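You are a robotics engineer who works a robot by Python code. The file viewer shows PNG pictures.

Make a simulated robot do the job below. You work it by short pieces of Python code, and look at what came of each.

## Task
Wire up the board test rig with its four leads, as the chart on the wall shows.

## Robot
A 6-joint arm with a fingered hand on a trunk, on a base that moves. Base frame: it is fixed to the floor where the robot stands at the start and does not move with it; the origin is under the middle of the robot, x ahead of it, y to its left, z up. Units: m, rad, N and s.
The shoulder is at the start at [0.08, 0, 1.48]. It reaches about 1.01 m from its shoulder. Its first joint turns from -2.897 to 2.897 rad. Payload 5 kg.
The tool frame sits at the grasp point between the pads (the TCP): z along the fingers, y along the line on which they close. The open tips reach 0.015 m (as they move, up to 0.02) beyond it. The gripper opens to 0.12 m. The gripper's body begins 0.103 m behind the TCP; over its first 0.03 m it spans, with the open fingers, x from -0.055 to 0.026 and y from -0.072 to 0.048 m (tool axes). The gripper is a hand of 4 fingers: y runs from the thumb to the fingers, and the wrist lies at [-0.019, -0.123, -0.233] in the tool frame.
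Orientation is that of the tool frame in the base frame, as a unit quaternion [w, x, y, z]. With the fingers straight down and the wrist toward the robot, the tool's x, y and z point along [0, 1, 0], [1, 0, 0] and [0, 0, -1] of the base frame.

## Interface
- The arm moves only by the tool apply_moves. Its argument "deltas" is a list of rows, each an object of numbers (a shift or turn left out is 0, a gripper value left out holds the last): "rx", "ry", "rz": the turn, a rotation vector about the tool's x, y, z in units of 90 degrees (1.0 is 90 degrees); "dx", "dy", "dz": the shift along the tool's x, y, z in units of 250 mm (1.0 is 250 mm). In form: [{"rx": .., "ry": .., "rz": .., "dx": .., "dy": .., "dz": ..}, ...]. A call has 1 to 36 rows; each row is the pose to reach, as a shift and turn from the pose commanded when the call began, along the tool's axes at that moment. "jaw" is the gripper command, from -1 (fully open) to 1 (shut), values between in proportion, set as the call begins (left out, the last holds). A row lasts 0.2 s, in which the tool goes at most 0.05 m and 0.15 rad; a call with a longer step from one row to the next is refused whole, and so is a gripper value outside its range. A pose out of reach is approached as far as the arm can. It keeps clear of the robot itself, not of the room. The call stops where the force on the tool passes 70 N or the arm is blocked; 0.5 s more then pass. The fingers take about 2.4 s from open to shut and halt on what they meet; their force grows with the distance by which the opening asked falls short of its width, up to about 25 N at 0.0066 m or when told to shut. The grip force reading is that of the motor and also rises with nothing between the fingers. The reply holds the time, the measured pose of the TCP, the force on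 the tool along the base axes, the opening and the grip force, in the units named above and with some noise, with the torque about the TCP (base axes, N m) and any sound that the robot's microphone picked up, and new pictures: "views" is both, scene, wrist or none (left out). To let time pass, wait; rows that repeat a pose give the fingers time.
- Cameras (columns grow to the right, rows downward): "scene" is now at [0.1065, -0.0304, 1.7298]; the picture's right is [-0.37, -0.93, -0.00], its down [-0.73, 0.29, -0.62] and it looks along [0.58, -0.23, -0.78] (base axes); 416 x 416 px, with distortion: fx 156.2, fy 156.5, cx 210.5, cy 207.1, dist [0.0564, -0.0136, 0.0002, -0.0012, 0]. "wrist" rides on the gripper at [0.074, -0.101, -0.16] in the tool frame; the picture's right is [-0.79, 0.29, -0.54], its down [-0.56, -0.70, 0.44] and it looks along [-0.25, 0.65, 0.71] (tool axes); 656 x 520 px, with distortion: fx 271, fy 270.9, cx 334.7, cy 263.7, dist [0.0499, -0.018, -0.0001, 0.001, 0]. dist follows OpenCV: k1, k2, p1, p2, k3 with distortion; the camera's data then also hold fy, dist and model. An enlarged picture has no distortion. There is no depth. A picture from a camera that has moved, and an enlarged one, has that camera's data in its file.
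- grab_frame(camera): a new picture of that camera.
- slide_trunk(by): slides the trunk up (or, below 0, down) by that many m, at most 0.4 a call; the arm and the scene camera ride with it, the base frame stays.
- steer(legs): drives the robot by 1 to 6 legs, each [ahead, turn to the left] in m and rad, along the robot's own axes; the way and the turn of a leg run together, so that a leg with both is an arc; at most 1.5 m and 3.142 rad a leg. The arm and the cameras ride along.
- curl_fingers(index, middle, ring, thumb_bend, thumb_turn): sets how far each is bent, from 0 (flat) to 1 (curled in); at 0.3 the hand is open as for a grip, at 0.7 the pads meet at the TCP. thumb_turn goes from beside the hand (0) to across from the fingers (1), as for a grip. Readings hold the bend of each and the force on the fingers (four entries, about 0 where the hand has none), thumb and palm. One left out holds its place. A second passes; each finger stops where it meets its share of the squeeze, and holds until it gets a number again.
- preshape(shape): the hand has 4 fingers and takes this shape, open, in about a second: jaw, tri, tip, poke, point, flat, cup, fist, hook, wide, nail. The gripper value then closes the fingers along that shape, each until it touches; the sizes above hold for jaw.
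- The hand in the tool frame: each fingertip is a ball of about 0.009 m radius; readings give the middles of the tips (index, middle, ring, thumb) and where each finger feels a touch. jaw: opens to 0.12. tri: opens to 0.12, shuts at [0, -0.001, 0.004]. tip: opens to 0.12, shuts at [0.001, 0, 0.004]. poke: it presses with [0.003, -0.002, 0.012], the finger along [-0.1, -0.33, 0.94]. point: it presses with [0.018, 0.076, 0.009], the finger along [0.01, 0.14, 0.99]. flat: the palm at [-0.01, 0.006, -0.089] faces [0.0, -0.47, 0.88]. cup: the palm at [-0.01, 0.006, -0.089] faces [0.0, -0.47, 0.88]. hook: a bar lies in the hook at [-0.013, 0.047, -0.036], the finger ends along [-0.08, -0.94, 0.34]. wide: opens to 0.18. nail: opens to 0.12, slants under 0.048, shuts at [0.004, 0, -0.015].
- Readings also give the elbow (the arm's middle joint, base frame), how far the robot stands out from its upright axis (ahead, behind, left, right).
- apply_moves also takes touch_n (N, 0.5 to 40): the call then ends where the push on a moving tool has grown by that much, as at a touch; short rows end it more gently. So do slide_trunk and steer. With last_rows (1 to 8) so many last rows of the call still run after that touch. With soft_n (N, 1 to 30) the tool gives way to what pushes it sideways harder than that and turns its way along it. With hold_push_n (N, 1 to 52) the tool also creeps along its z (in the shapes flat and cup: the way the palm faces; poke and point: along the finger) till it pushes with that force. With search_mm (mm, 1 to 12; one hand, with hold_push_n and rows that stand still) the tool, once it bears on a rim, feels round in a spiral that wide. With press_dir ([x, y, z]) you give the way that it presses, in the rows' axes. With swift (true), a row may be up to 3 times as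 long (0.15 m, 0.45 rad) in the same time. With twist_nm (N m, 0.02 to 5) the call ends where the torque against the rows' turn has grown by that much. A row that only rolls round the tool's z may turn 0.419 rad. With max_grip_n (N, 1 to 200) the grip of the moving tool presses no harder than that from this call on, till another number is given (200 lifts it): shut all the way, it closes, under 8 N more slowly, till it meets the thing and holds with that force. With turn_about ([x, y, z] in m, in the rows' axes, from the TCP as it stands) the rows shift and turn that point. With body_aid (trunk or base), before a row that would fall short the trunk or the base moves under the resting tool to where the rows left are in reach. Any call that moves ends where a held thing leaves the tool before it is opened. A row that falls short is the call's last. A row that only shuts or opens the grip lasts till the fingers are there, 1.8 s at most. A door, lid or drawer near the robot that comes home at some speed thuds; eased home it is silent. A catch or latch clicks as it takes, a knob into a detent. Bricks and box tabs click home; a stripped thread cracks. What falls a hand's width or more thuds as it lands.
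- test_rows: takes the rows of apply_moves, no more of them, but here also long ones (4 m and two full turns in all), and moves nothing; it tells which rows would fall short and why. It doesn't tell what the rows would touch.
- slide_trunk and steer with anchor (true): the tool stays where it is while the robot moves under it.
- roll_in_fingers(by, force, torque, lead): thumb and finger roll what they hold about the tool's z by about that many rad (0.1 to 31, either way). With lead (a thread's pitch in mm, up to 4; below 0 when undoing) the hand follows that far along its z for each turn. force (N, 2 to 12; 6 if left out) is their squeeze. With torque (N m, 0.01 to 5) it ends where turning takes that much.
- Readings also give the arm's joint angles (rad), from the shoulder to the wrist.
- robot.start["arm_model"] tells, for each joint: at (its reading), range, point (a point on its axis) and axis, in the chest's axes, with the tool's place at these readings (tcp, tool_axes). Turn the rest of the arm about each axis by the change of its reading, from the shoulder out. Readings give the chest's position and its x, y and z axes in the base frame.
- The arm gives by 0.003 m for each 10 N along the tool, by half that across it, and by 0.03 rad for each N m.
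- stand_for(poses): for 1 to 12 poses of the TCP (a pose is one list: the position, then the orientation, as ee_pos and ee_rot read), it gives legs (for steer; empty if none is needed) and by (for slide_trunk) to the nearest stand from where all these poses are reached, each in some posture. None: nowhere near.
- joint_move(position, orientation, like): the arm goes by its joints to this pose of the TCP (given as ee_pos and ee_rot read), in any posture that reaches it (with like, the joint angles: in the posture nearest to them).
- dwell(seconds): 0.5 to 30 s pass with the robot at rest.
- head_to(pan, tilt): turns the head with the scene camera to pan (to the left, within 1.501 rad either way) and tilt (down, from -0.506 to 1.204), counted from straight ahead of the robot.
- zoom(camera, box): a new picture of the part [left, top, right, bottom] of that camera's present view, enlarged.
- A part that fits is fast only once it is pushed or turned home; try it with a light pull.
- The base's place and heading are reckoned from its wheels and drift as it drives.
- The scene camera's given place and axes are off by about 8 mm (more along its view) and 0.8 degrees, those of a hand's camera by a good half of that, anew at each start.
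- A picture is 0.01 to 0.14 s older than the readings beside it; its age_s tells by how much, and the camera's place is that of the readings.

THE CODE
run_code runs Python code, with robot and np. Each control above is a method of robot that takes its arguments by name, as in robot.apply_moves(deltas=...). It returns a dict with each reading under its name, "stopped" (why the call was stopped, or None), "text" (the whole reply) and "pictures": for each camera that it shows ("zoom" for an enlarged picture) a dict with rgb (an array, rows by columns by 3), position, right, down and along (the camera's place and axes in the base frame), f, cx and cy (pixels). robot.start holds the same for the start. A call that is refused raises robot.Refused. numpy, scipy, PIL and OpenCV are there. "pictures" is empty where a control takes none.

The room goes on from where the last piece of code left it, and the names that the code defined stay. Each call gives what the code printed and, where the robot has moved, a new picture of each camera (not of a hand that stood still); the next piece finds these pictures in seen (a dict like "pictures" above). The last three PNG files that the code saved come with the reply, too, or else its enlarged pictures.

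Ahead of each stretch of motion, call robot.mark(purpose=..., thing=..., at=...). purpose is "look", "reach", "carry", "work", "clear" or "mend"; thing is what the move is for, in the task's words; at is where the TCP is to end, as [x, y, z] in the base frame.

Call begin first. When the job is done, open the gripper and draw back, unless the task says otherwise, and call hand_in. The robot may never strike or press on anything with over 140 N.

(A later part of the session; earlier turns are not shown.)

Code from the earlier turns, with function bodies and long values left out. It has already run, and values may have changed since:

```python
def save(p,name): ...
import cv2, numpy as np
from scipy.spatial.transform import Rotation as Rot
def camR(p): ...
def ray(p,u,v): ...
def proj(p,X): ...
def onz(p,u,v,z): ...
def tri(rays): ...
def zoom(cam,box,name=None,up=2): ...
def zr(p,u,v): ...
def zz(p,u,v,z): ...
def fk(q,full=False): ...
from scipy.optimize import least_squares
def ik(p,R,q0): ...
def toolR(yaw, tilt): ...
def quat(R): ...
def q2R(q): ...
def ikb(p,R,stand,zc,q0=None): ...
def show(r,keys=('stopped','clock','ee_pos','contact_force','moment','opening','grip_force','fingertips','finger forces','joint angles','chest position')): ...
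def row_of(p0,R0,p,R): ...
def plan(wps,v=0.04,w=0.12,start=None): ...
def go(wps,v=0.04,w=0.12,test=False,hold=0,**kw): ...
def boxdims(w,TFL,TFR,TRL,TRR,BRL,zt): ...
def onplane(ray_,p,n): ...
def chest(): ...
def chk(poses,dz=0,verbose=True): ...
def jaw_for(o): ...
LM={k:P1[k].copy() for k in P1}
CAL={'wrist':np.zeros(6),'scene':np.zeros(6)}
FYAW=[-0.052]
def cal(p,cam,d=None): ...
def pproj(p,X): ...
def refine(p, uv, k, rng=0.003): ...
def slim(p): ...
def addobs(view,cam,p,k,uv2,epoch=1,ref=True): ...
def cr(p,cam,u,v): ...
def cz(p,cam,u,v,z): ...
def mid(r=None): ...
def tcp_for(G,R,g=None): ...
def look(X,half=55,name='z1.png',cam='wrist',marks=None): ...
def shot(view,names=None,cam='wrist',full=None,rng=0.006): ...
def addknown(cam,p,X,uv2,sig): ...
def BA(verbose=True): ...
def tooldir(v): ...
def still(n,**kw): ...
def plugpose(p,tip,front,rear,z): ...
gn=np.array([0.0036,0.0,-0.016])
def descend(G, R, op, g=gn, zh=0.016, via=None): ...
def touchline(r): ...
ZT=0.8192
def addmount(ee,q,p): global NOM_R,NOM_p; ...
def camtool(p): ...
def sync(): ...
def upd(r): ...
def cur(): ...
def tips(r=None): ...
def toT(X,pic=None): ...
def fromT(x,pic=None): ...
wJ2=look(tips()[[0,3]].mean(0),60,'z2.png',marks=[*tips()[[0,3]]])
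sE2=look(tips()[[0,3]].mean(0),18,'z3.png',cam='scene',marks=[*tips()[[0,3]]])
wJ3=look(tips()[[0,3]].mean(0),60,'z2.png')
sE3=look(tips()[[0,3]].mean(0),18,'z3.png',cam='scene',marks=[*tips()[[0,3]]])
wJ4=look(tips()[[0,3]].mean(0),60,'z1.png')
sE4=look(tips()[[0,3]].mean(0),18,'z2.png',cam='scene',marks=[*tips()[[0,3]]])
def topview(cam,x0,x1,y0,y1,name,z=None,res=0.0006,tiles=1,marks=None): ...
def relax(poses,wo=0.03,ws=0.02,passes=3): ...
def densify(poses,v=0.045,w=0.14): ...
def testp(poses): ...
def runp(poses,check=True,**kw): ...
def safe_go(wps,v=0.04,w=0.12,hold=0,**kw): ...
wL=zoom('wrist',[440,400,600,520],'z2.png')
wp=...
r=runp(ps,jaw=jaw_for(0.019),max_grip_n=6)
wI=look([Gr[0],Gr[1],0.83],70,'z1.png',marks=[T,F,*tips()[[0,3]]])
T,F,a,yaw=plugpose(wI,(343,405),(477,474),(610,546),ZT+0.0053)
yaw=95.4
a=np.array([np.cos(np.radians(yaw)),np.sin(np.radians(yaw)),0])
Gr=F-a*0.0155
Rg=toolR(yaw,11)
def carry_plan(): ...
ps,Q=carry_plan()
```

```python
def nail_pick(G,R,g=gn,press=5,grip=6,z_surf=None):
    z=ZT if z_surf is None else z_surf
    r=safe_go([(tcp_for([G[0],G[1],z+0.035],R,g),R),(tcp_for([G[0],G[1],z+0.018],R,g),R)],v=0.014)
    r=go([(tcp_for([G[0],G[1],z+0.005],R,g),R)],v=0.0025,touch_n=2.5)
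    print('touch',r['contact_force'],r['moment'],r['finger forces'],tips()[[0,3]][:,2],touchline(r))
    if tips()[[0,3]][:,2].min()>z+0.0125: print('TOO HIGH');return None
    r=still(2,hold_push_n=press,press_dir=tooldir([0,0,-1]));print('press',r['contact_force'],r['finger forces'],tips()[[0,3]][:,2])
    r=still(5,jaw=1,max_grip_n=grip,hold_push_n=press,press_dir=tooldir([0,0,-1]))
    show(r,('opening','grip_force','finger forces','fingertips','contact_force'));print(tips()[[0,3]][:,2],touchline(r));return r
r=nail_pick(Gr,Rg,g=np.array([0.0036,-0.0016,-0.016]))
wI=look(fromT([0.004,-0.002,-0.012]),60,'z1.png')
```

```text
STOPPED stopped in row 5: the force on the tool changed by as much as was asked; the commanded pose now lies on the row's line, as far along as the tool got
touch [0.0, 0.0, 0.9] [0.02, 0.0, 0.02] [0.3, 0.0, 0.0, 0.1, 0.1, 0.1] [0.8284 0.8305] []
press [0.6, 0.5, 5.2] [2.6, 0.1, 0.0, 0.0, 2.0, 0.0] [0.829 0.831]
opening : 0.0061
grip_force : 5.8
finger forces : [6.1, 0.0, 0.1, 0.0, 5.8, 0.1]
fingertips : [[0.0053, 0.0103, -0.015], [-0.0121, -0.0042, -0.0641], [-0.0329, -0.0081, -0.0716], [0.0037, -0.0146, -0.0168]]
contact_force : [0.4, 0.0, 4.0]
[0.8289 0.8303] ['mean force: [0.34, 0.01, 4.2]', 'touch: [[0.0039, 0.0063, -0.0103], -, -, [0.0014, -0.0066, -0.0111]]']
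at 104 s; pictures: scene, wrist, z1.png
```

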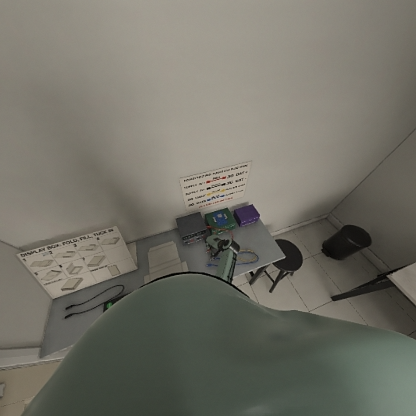

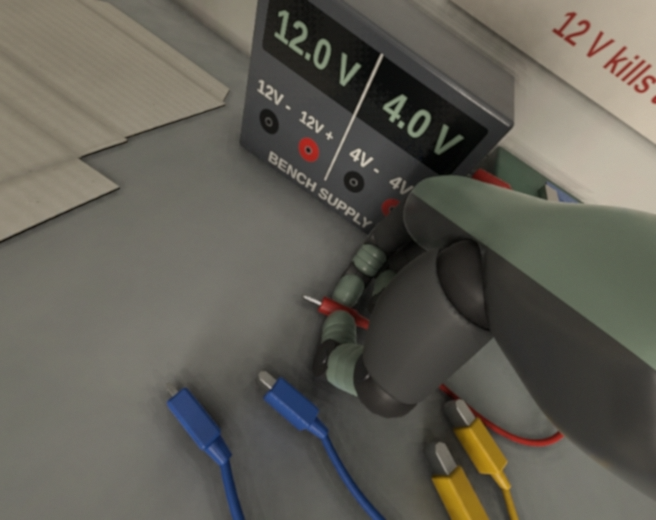

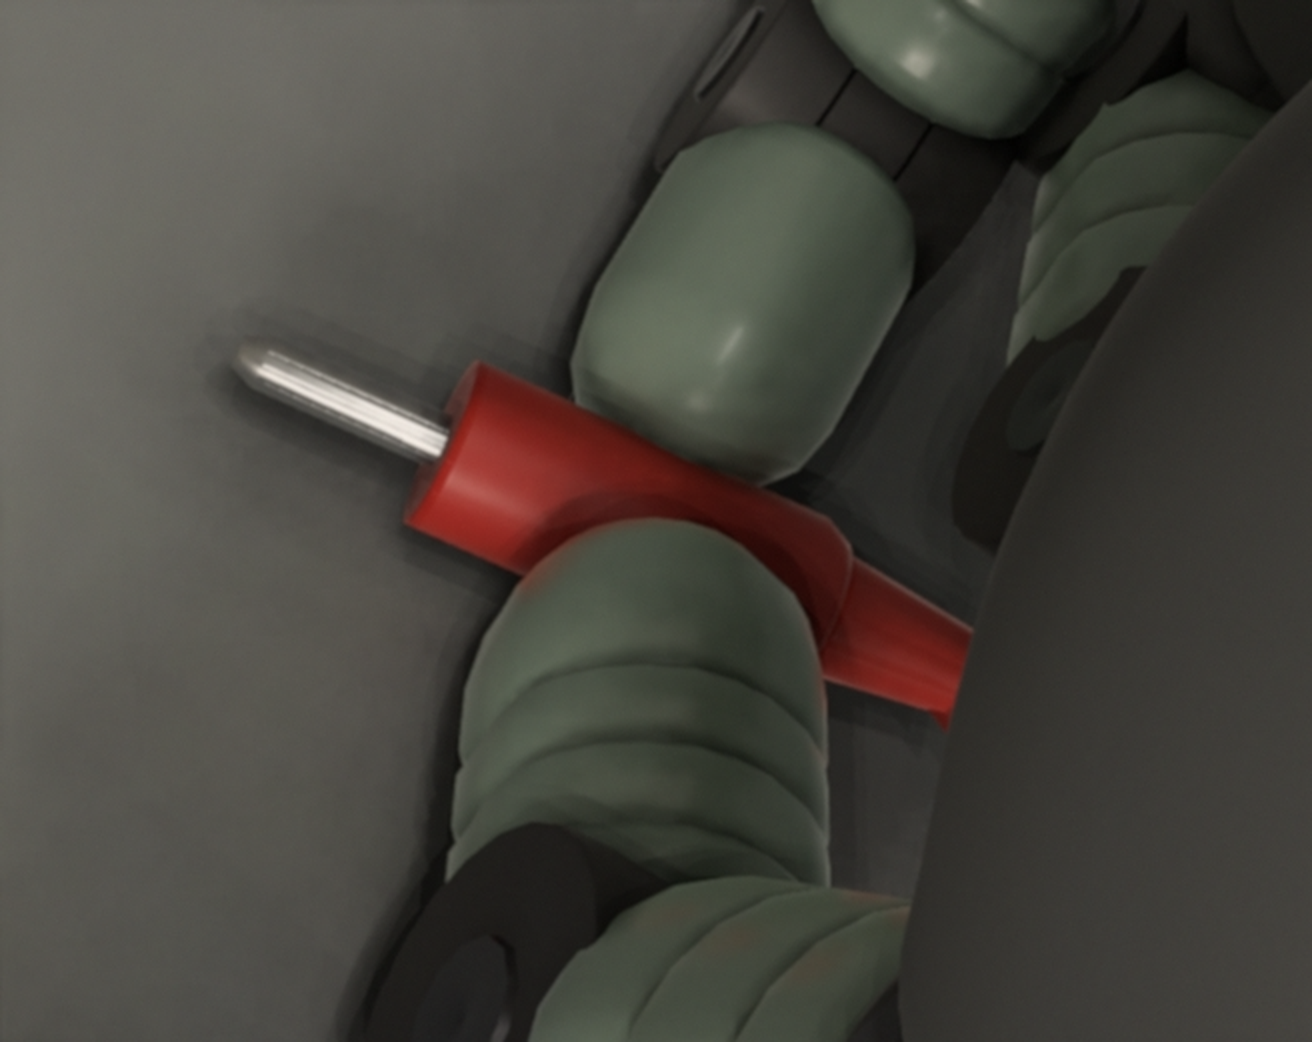

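```python
BOXH=None
def inhand(name='z1.png',marks=None):
    p=zoom('wrist',[275,262,395,357],name)
    if marks is not None:
        im=cv2.imread(name)
        for q in pproj(cal(p,'wrist'),fromT(np.array(marks),p))*2+.5: cv2.drawMarker(im,(int(round(q[0])),int(round(q[1]))),(255,255,0),cv2.MARKER_CROSS,14,1)
        cv2.imwrite(name,im)
    return p
shot('w11',names=['12+','4-'],rng=0.004)
H0=np.array([toT(cz(wI,'wrist',*x,ZT+0.0053),wI) for x in [(234,358),(441,443),(838,607)]]);print(H0)
robot.mark(purpose='carry',thing='red lead to SUPPLY 4V+',at=[0.81,-0.54,0.848])
p,R=cur()
r=safe_go([(p+[0,0,0.024],R)],v=0.009);show(r,('opening','finger forces'));print(touchline(r))
if r['opening']>0.003 and not r['stopped']:
    ps,Q=carry_plan();r=runp(ps+[ps[-1]]);show(r,('ee_pos','opening','finger forces'));print(touchline(r))
wJ=inhand('z1.png',H0)
sE=look(fromT([0.01,0,-0.01]),18,'z2.png',cam='scene',marks=fromT(H0))
```

```text
w11 {'12+': (0.95, 0.002, [11.5, 10.4]), '4-': (0.97, 0.0021, [11.5, 11.1])}
[[ 0.0313 -0.0046 -0.0055]
 [ 0.0178 -0.0033 -0.0081]
 [-0.0092 -0.0006 -0.0134]]
opening : 0.0052
finger forces : [4.1, 0.0, 0.1, 0.0, 4.3, 0.0]
['touch: [[0.0042, 0.0037, -0.0128], -, -, [0.0017, -0.0069, -0.0144]]']
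ee_pos : [0.7745, -0.1946, 1.222]
opening : 0.003
finger forces : [3.3, 0.0, 0.0, 0.0, 3.2, 0.0]
['touch: [[0.002, 0.003, -0.0092], -, -, [0.0033, -0.0073, -0.0105]]']
at 112 s; pictures: scene, wrist, z1.png, z2.png
```

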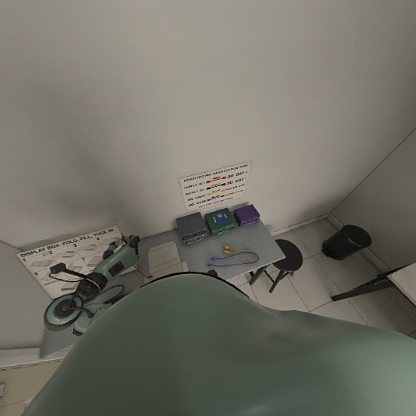

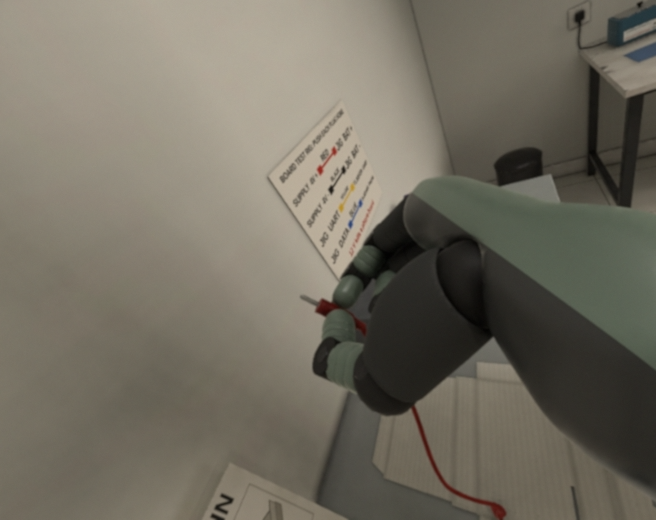

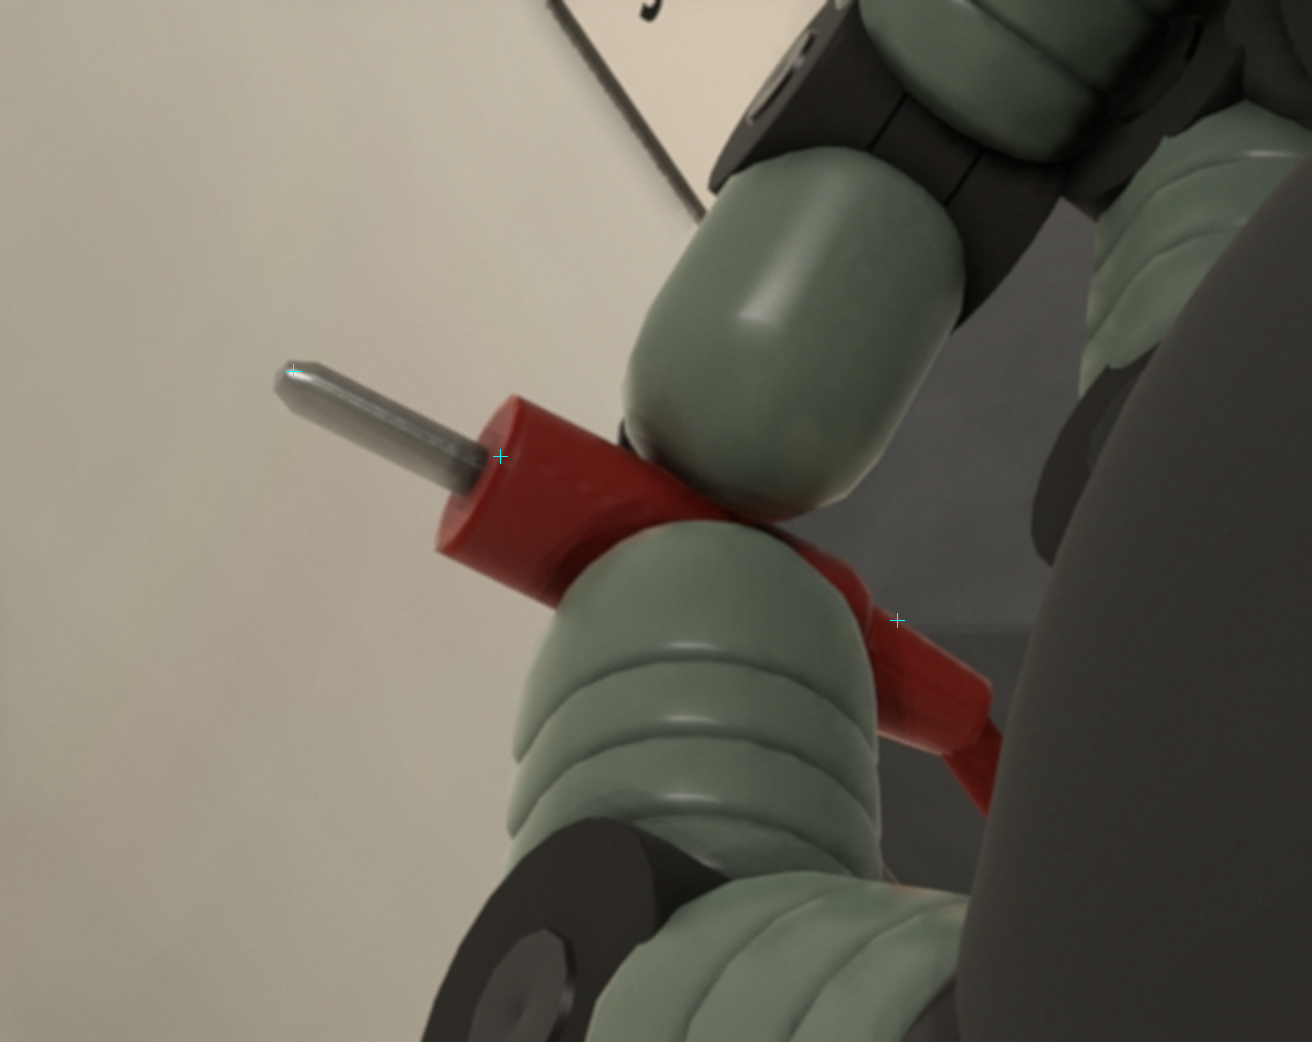

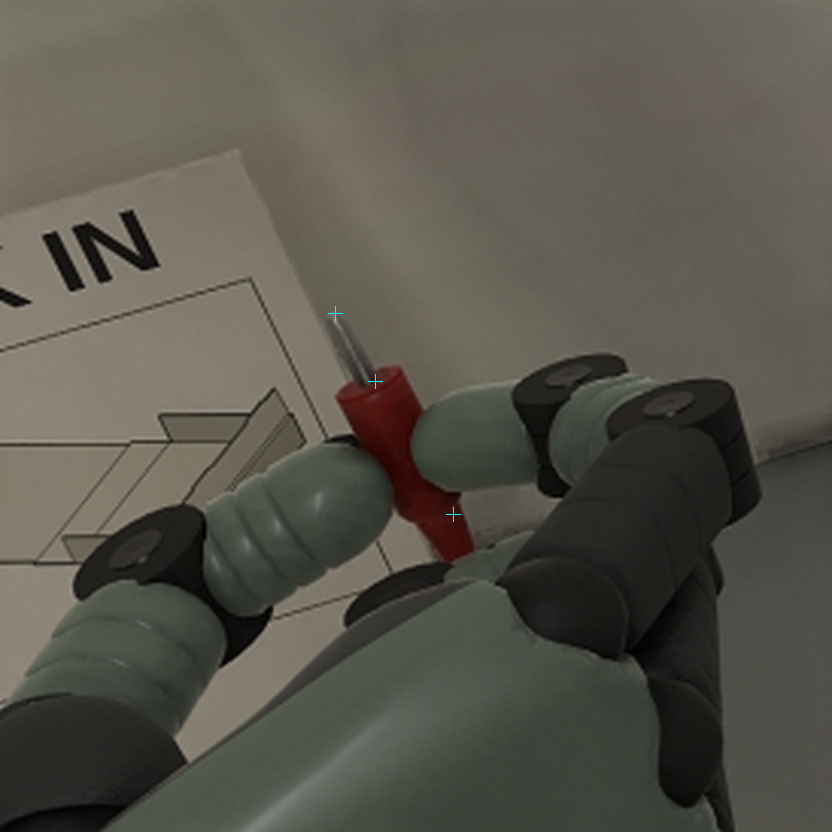

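```python
def trayT(p,cam,uv,ref):
    o,d=cr(p,cam,*uv);P,R=camtool(ref);return (o-P)@R,d@R
H=[]
for nm,a_,b_ in [('tip',(276,376),(333,315)),('front',(476,473),(369,384))]:
    X,e=tri([trayT(wJ,'wrist',a_,wJ),trayT(sE,'scene',b_,wJ)]);print(nm,X,e);H.append(X)
for nm,uvs in {'PIP':[(727,415),(757,429),(648,164),(668,404)],'DIP':[(577,368),(596,365),(487,247),(568,377)],'tIP':[(243,418),(232,420),(340,538),(137,550)],'tMCP':[(231,543),(212,566),(493,622)]}.items():
    print(nm,*tri([trayT(s_,'scene',uv,w_) for uv,s_,w_ in zip(uvs,(sE2,sE3,sE4,sE),(wJ2,wJ3,wJ4,wJ))]))
def fitcyl(obs,x0=None):
    # obs: list of (rayfunc result, s) with s = distance behind the tip along the axis
    def f(x):
        a=np.array([np.cos(x[3])*np.cos(x[4]),np.sin(x[3])*np.cos(x[4]),np.sin(x[4])]);r=[]
        for (o,d),s,sg in obs: r+=list(np.cross(x[:3]-a*s-o,d)/sg)
        return np.array(r)
    s=least_squares(f,[0.031,-0.003,-0.003,0,0.15],x_scale=[.001]*3+[.03]*2);x=s.x
    a=np.array([np.cos(x[3])*np.cos(x[4]),np.sin(x[3])*np.cos(x[4]),np.sin(x[4])])
    print('tip',x[:3],'yaw,pitch',np.degrees(x[3:]).round(1),'rms',np.sqrt(np.mean(s.fun**2)).round(2));return x[:3],a
tipT,axT=fitcyl([(trayT(wJ,'wrist',(276,376),wJ),0,.0002),(trayT(wJ,'wrist',(476,473),wJ),0.0135,.0002),(trayT(wJ,'wrist',(968,718),wJ),0.0508,.0004),
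 (trayT(sE,'scene',(333,315),wJ),0,.0006),(trayT(sE,'scene',(369,384),wJ),0.0135,.0006),(trayT(sE,'scene',(459,562),wJ),0.0508,.001)])
def nrm(): return np.array([np.cos(FYAW[0]),np.sin(FYAW[0]),0])
def pose_for(k,gap,tipT,axT,roll=0,wT=np.array([0,1.,0]),off=(0,0)):
    # plug axis along the socket normal, tip gap in front of the face; wT = the plug's wide direction in the tool frame
    n=nrm();e=np.array([n[1],-n[0],0]);w=wT-axT*(wT@axT);w/=np.linalg.norm(w)
    Rw=Rot.from_rotvec(n*np.radians(roll)).as_matrix()@np.array([n,e,np.cross(n,e)]).T
    R=Rw@np.array([axT,w,np.cross(axT,w)]);return LM[k]-n*gap-e*off[0]+np.array([0,0,off[1]])-R@tipT,R
BA(False);print(LM['4+'],CAL)
FYAW[0]=np.arctan2(-(LM['12+'][0]-LM['PH'][0]),LM['12+'][1]-LM['PH'][1]);print('face yaw',FYAW)
Ppre=pose_for('4+',0.015,tipT,axT);print(Ppre)
lay=[([0.775,-0.245,1.175],toolR(0,58)),([0.775,-0.34,1.10],toolR(0,48)),([0.775,-0.44,1.0],toolR(-2,34)),([0.772,-0.515,0.895],toolR(-4,17)),Ppre]
print(testp(plan(lay,0.035)))
```

```text
tip [ 0.0316 -0.0051 -0.0052] [0.0005, 0.0005]
front [ 0.018  -0.0045 -0.0074] [0.0005, 0.0005]
PIP [ 0.0168  0.0473 -0.0407] [0.0007, 0.0004, 0.002, 0.0024]
DIP [ 0.0142  0.0279 -0.0168] [0.0003, 0.0004, 0.0017, 0.0021]
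tIP [ 0.0124 -0.0409 -0.0256] [0.0011, 0.0006, 0.0003, 0.0014]
tMCP [ 0.012  -0.0546 -0.0639] [0.0005, 0.0003, 0.0002]
tip [ 0.032  -0.0054 -0.0055] yaw,pitch [-3.8  6.3] rms 0.98
[ 0.8339 -0.5414  0.8566] {'wrist': array([-0.0002,  0.0032,  0.004 ,  0.0018, -0.0021, -0.0062]), 'scene': array([ 0.0012,  0.0041, -0.0022, -0.009 , -0.006 ,  0.0057])}
face yaw [np.float64(-0.06496131055980912)]
(array([ 0.7873, -0.5418,  0.8476]), array([[ 0.9856, -0.1303,  0.1082],
       [-0.1295, -0.9915, -0.0142],
       [ 0.1091,  0.    , -0.994 ]]))
every row is in reach
at 112 s; pictures: scene, wrist
```

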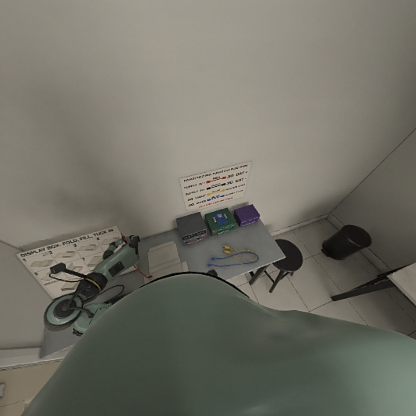

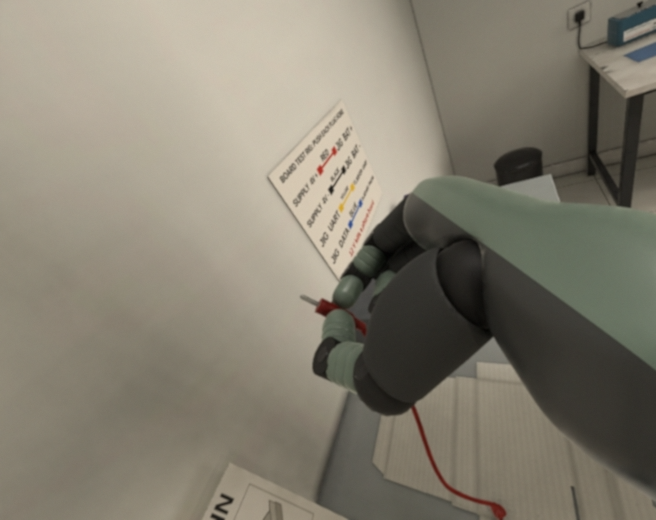

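```python
r=safe_go(lay,v=0.035);show(r,('ee_pos','opening','finger forces','contact_force'));print(touchline(r))
Hm=[tipT,tipT-axT*0.0135,tipT-axT*0.0508]
wJ=inhand('z1.png',Hm+[toT(LM['4+'])])
sE=look(LM['4+']-nrm()*0.02,18,'z2.png',cam='scene',marks=list(fromT(Hm))+[LM['4+']])
tv=topview('scene',0.55,0.95,-0.75,-0.1,'z3.png',res=0.0006,tiles=2)
```

```text
ee_pos : [0.7846, -0.54, 0.8469]
opening : 0.0025
finger forces : [4.9, 0.1, 0.0, 0.0, 5.3, 0.0]
contact_force : [-0.5, -0.7, -0.2]
['touch: [[0.0024, 0.0035, -0.0091], -, -, [0.0022, -0.0066, -0.0094]]']
at 116 s; pictures: scene, wrist, z1.png, z2.png, z3.png
```

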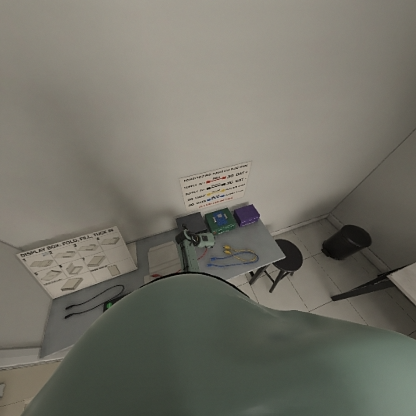

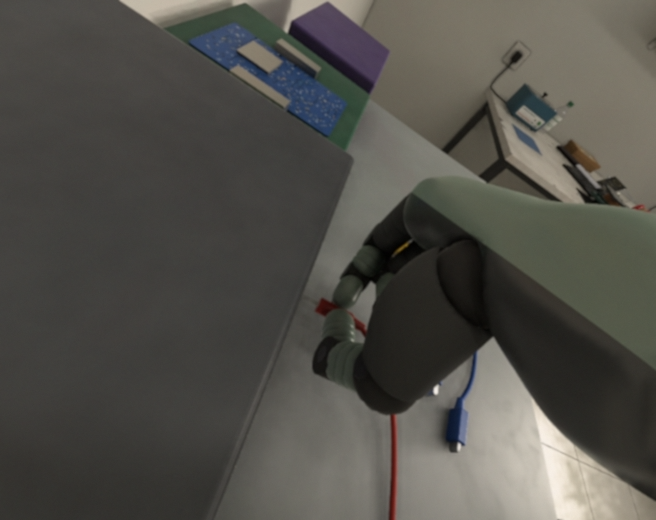

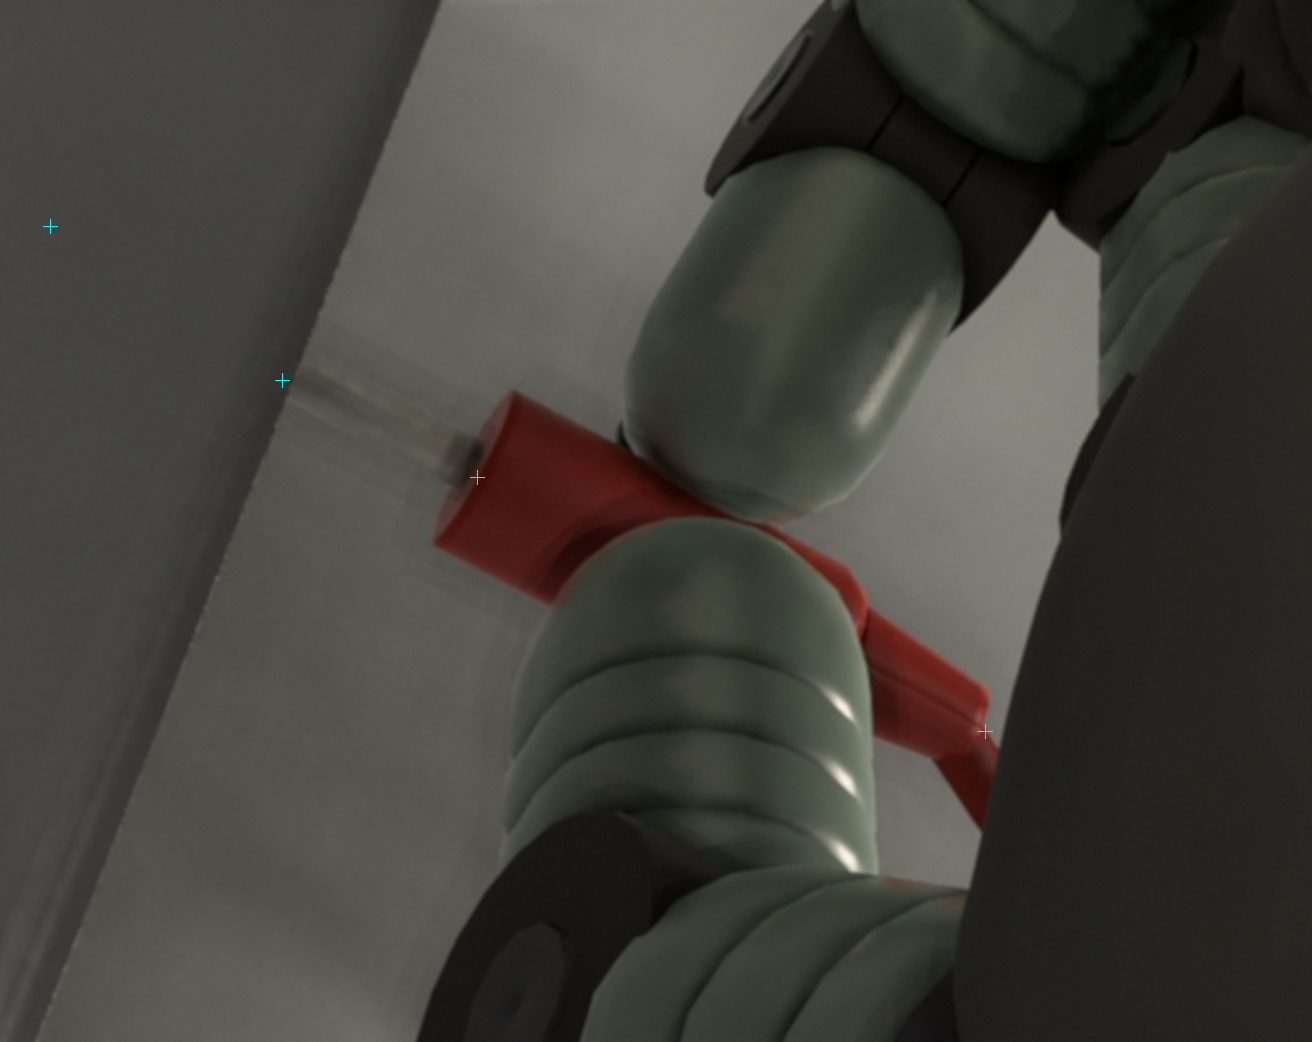

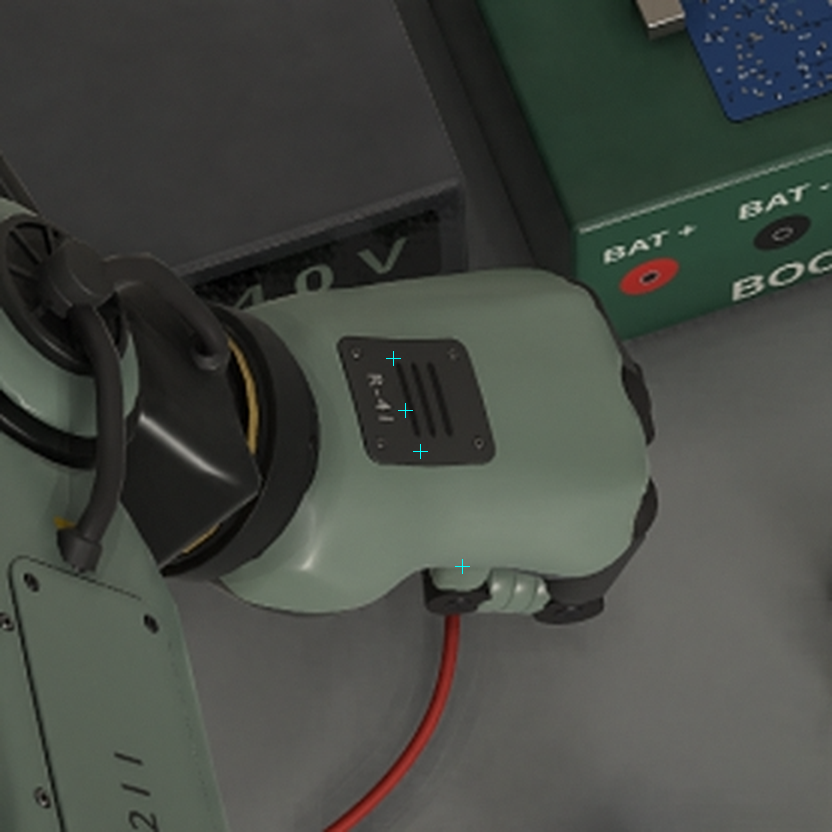

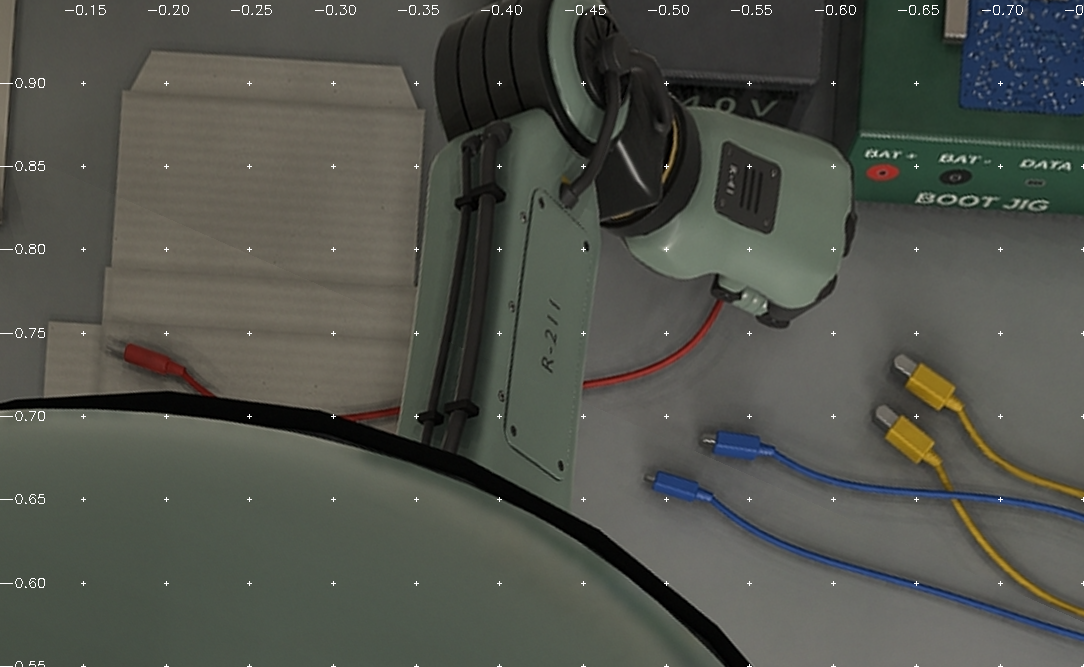

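```python
def refit(pic,obs,tip0,ax0,sd_pos=0.0015,sd_ang=0.08):
    # obs: [(uv, distance behind the tip, sigma)], prior on the last pose
    y0,p0=np.arctan2(ax0[1],ax0[0]),np.arcsin(ax0[2]);c0=tip0-ax0*0.029
    rays=[(trayT(pic,'wrist',uv,pic),s,sg) for uv,s,sg in obs]
    def un(x):
        a=np.array([np.cos(x[3])*np.cos(x[4]),np.sin(x[3])*np.cos(x[4]),np.sin(x[4])]);return x[:3]+a*0.029,a
    def f(x):
        t,a=un(x);r=[]
        for (o,d),s,sg in rays: r+=list(np.cross(t-a*s-o,d)/sg)
        return np.r_[r,(x[:3]-c0)/sd_pos,(x[3]-y0)/sd_ang,(x[4]-p0)/sd_ang]
    s=least_squares(f,np.r_[c0,y0,p0],x_scale=[.001]*3+[.03]*2);t,a=un(s.x)
    print('tip',t,'yaw,pitch',np.degrees(s.x[3:]).round(1),'rms',np.sqrt(np.mean(s.fun**2)).round(2));return t,a
def rel(k,tipT,axT):
    n=nrm();e=np.array([n[1],-n[0],0]);d=fromT(tipT)-LM[k];a=cur()[1]@axT
    return 'depth %.1f left %.1f up %.1f mm; yaw %.1f pitch %.1f'%(d@n*1e3,-d@e*1e3,d[2]*1e3,np.degrees(np.arcsin(-a@e)),np.degrees(np.arcsin(a[2])))
def fstr(r):
    n=nrm();e=np.array([n[1],-n[0],0]);F=np.array(r['contact_force']);return 'F back %.1f left %.1f up %.1f'%(-F@n,-F@e,F[2])+' fingers '+str(r['finger forces'])+' open '+str(r['opening'])
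tipT,axT=refit(wJ,[((473,467),0.0135,.0002),((962,724),0.0508,.0003),((275,362),0,.0006)],tipT,axT)
print(rel('4+',tipT,axT))
robot.mark(purpose='work',thing='red plug into SUPPLY 4V+',at=[float(x) for x in pose_for('4+',-0.0135,tipT,axT)[0]])
r=safe_go([pose_for('4+',0.004,tipT,axT)],v=0.005,max_grip_n=9,jaw=1);print(rel('4+',tipT,axT),fstr(r))
r=go([pose_for('4+',-0.007,tipT,axT)],v=0.002,touch_n=2.5);print(rel('4+',tipT,axT),fstr(r),touchline(r))
wJ=inhand('z1.png',[tipT,tipT-axT*0.0135,tipT-axT*0.0508])
```

```text
tip [ 0.0328 -0.0056 -0.0071] yaw,pitch [-4.7  2.6] rms 0.34
depth -15.9 left 1.9 up 0.6 mm; yaw 0.7 pitch 3.4
depth -5.1 left 0.1 up -0.8 mm; yaw 0.2 pitch 0.2 F back -0.3 left 0.4 up -1.7 fingers [2.9, 0.1, 0.0, 0.0, 3.5, 0.0] open 0.0026
STOPPED stopped in row 7: the force on the tool changed by as much as was asked; the commanded pose now lies on the row's line, as far along as the tool got
depth 4.4 left -0.9 up 0.9 mm; yaw 0.2 pitch -0.1 F back 0.2 left 0.1 up 0.7 fingers [6.8, 0.0, 0.0, 0.0, 7.3, 0.0] open 0.0026 ['touch: [[0.0027, 0.0031, -0.0085], -, -, [0.0008, -0.0073, -0.0072]]']
at 119 s; pictures: scene, wrist, z1.png
```

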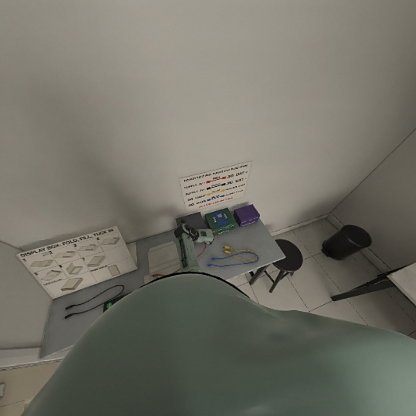

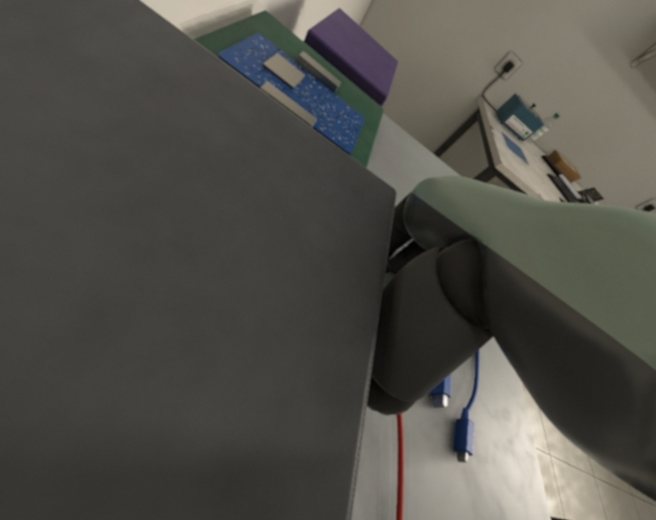

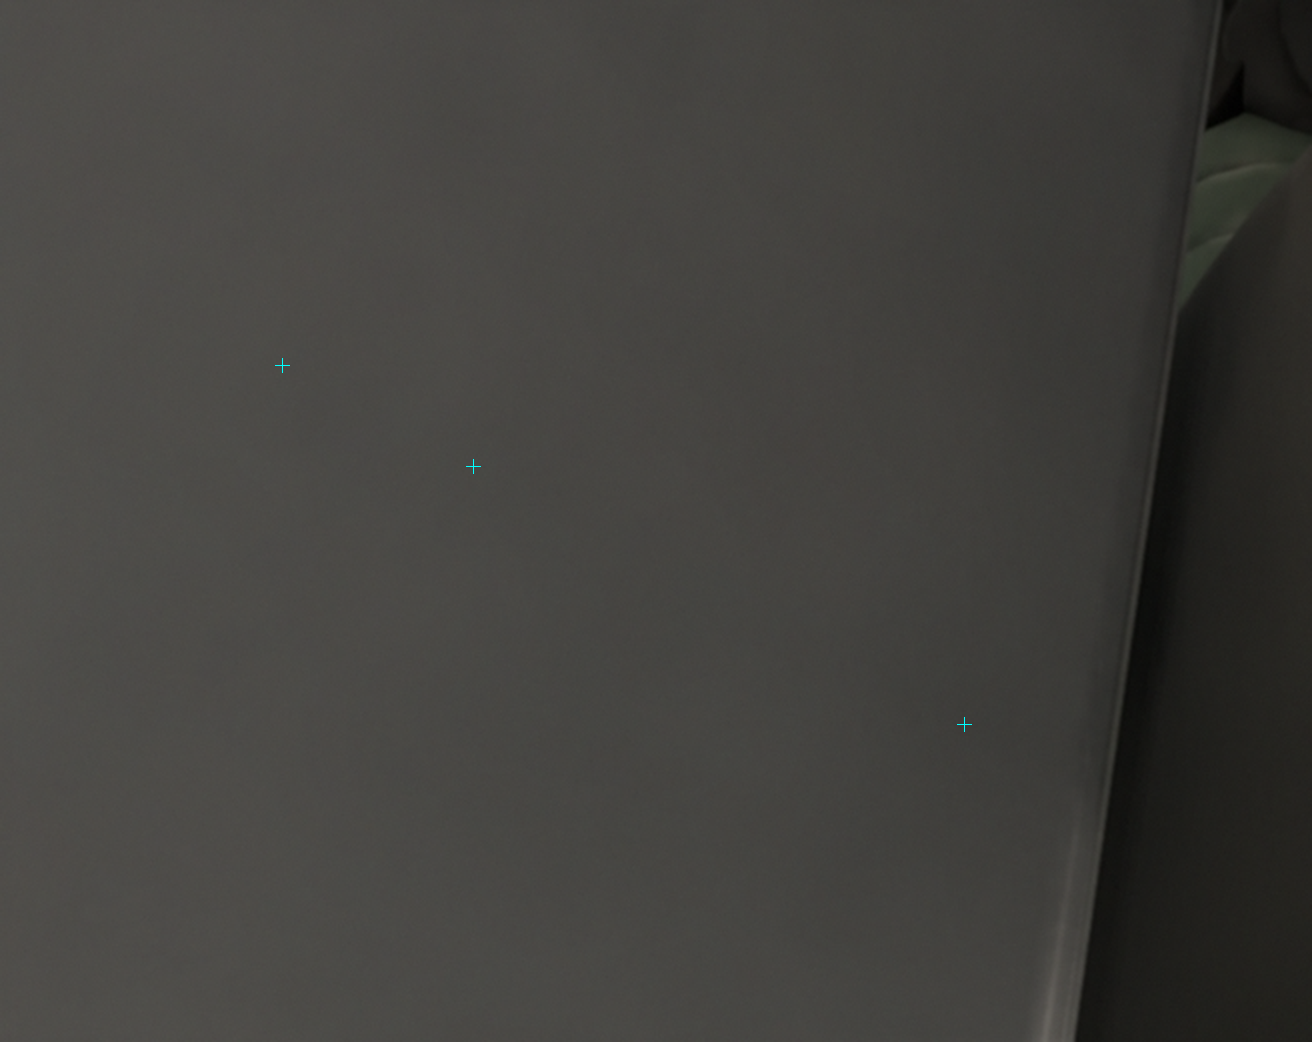

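```python
r=still(4,hold_push_n=4,press_dir=tooldir(nrm()));print(rel('4+',tipT,axT),fstr(r),r['moment'],touchline(r),r['fingertips'])
sE=look(LM['4+']-nrm()*0.02+[0,0,0.04],18,'z2.png',cam='scene')
wK=zoom('wrist',[340,140,480,280],'z1.png')
```

```text
depth 6.7 left -0.3 up 0.5 mm; yaw 0.1 pitch -0.0 F back 2.4 left -1.9 up 1.1 fingers [8.1, 0.0, 0.0, 0.1, 7.2, 0.0] open 0.0026 [-0.01, -0.01, -0.04] ['mean force: [-2.34, -0.22, 0.29]', 'touch: [[0.0045, 0.0041, -0.0075], -, -, [0.0018, -0.0057, -0.0072]]'] [[0.0049, 0.0101, -0.0149], [-0.011, -0.0032, -0.0691], [-0.0333, -0.0043, -0.0768], [0.0028, -0.0133, -0.016]]
at 120 s; pictures: scene, wrist, z2.png, z1.png
```

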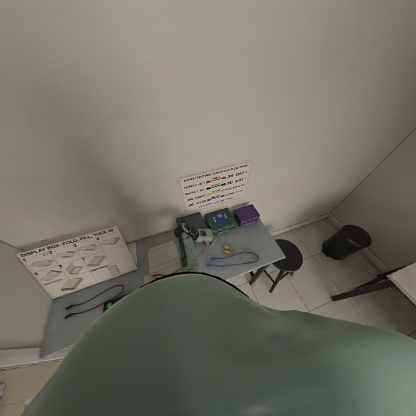

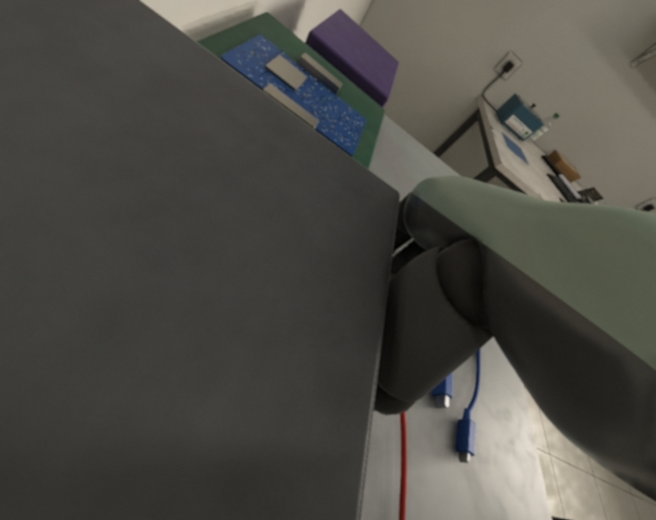

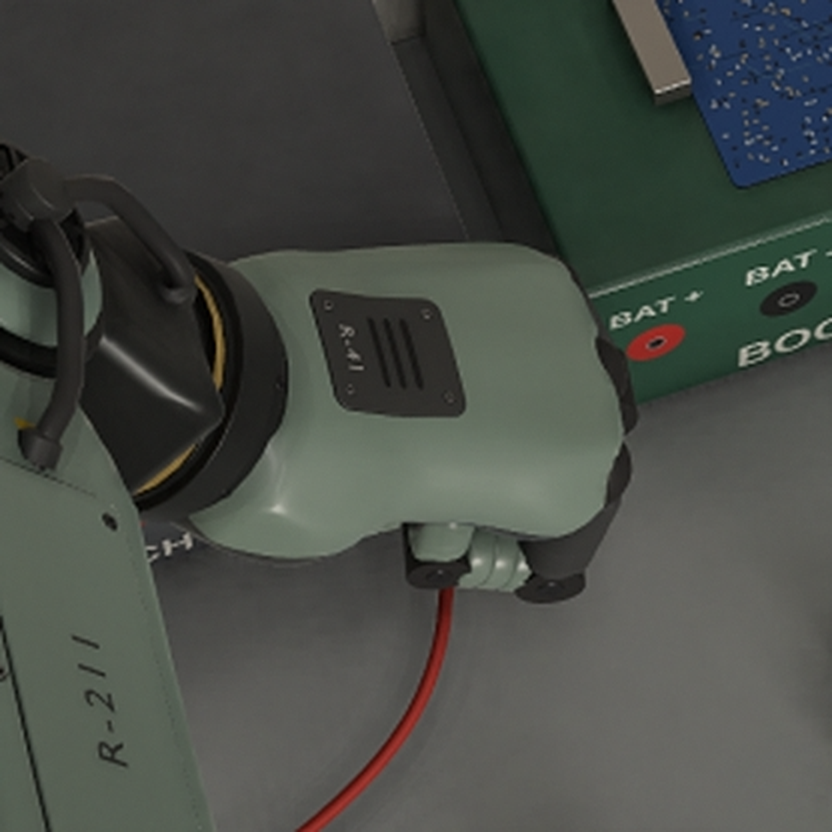

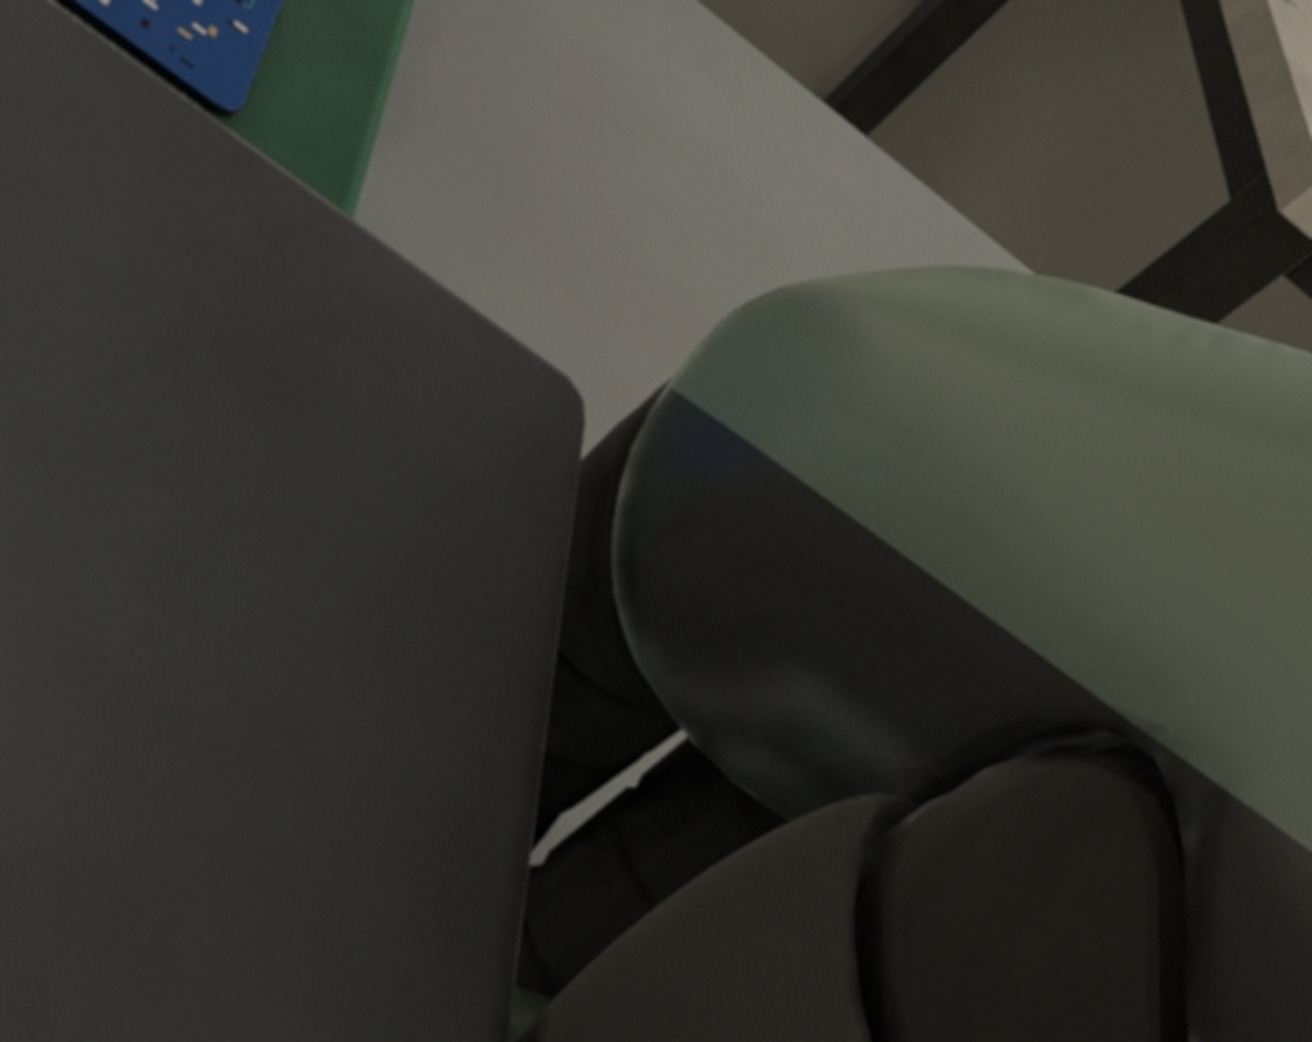

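```python
for k in range(2):
    r=still(4,hold_push_n=7,press_dir=tooldir(nrm()));print(rel('4+',tipT,axT),fstr(r),r['moment'],touchline(r),r['fingertips'][0],r['fingertips'][3],r['stopped'])
    if r['stopped'] or r['finger forces'][5]>1 or 'click' in r['text']: break
```

```text
depth 7.4 left -1.1 up 1.2 mm; yaw 0.0 pitch -0.1 F back 5.2 left -0.4 up 1.5 fingers [7.9, 0.0, 0.1, 0.0, 8.5, 0.1] open 0.0025 [-0.04, -0.09, 0.03] ['mean force: [-4.7, -0.12, 1.02]', 'touch: [[0.0047, 0.004, -0.0088], -, -, [0.0019, -0.0051, -0.0085]]'] [0.0049, 0.0101, -0.0149] [0.0023, -0.0131, -0.0157] None
depth 7.8 left -1.1 up 1.2 mm; yaw 0.1 pitch -0.0 F back 6.6 left 0.1 up 2.2 fingers [7.9, 0.0, 0.1, 0.0, 9.1, 0.0] open 0.0025 [-0.05, -0.16, 0.07] ['mean force: [-6.06, 0.48, 1.61]', 'touch: [[0.0039, 0.0038, -0.0087], -, -, [0.003, -0.0062, -0.0076]]'] [0.0049, 0.0101, -0.0149] [0.0018, -0.0137, -0.0168] None
at 122 s; pictures: scene, wrist
```

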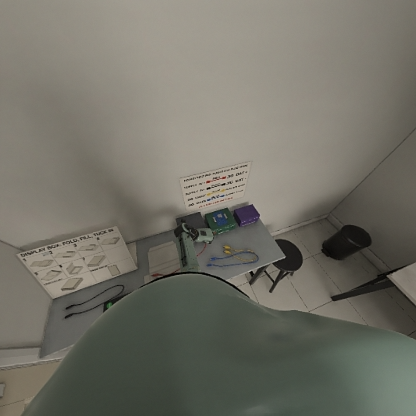

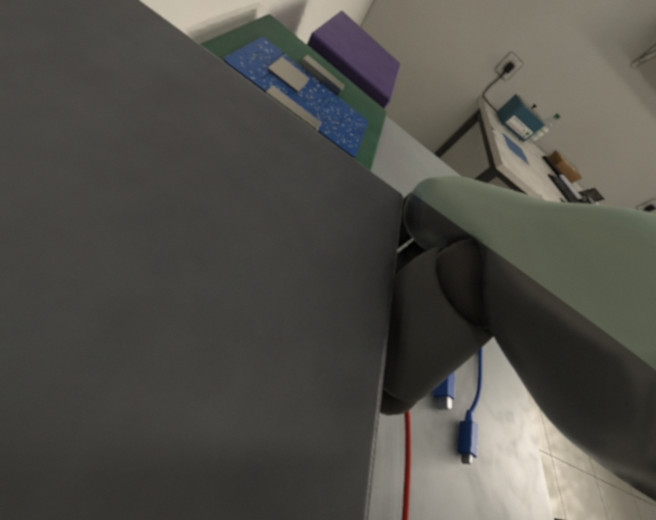

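```python
def rot_about(pose,ptT,axis_w,deg,shift=(0,0,0)):
    p,R=pose;c=p+R@np.array(ptT);Rr=Rot.from_rotvec(np.array(axis_w)/np.linalg.norm(axis_w)*np.radians(deg)).as_matrix()
    return c+Rr@(p-c)+np.array(shift),Rr@R
def erig(): n=nrm();return np.array([n[1],-n[0],0])
pin=[0.003,-0.002,-0.0085]
c0=cur()
wps=[rot_about(c0,pin,erig(),d,-nrm()*0.0012) for d in (2,8,15,22)]
r=safe_go(wps,v=0.01,w=0.07,max_grip_n=5,jaw=1);print(fstr(r),r['moment'],touchline(r),r['fingertips'][0],r['fingertips'][3])
wJ=inhand('z1.png',[toT(LM['4+'])])
```

```text
F back 0.6 left -1.3 up -0.7 fingers [2.9, 0.1, 0.0, 0.0, 3.0, 0.0] open 0.0029 [-0.05, 0.0, 0.04] ['touch: [[0.002, 0.0037, -0.0081], -, -, [0.0004, -0.0069, -0.0077]]'] [0.0049, 0.0101, -0.0149] [0.0028, -0.0136, -0.0162]
at 124 s; pictures: scene, wrist, z1.png
```

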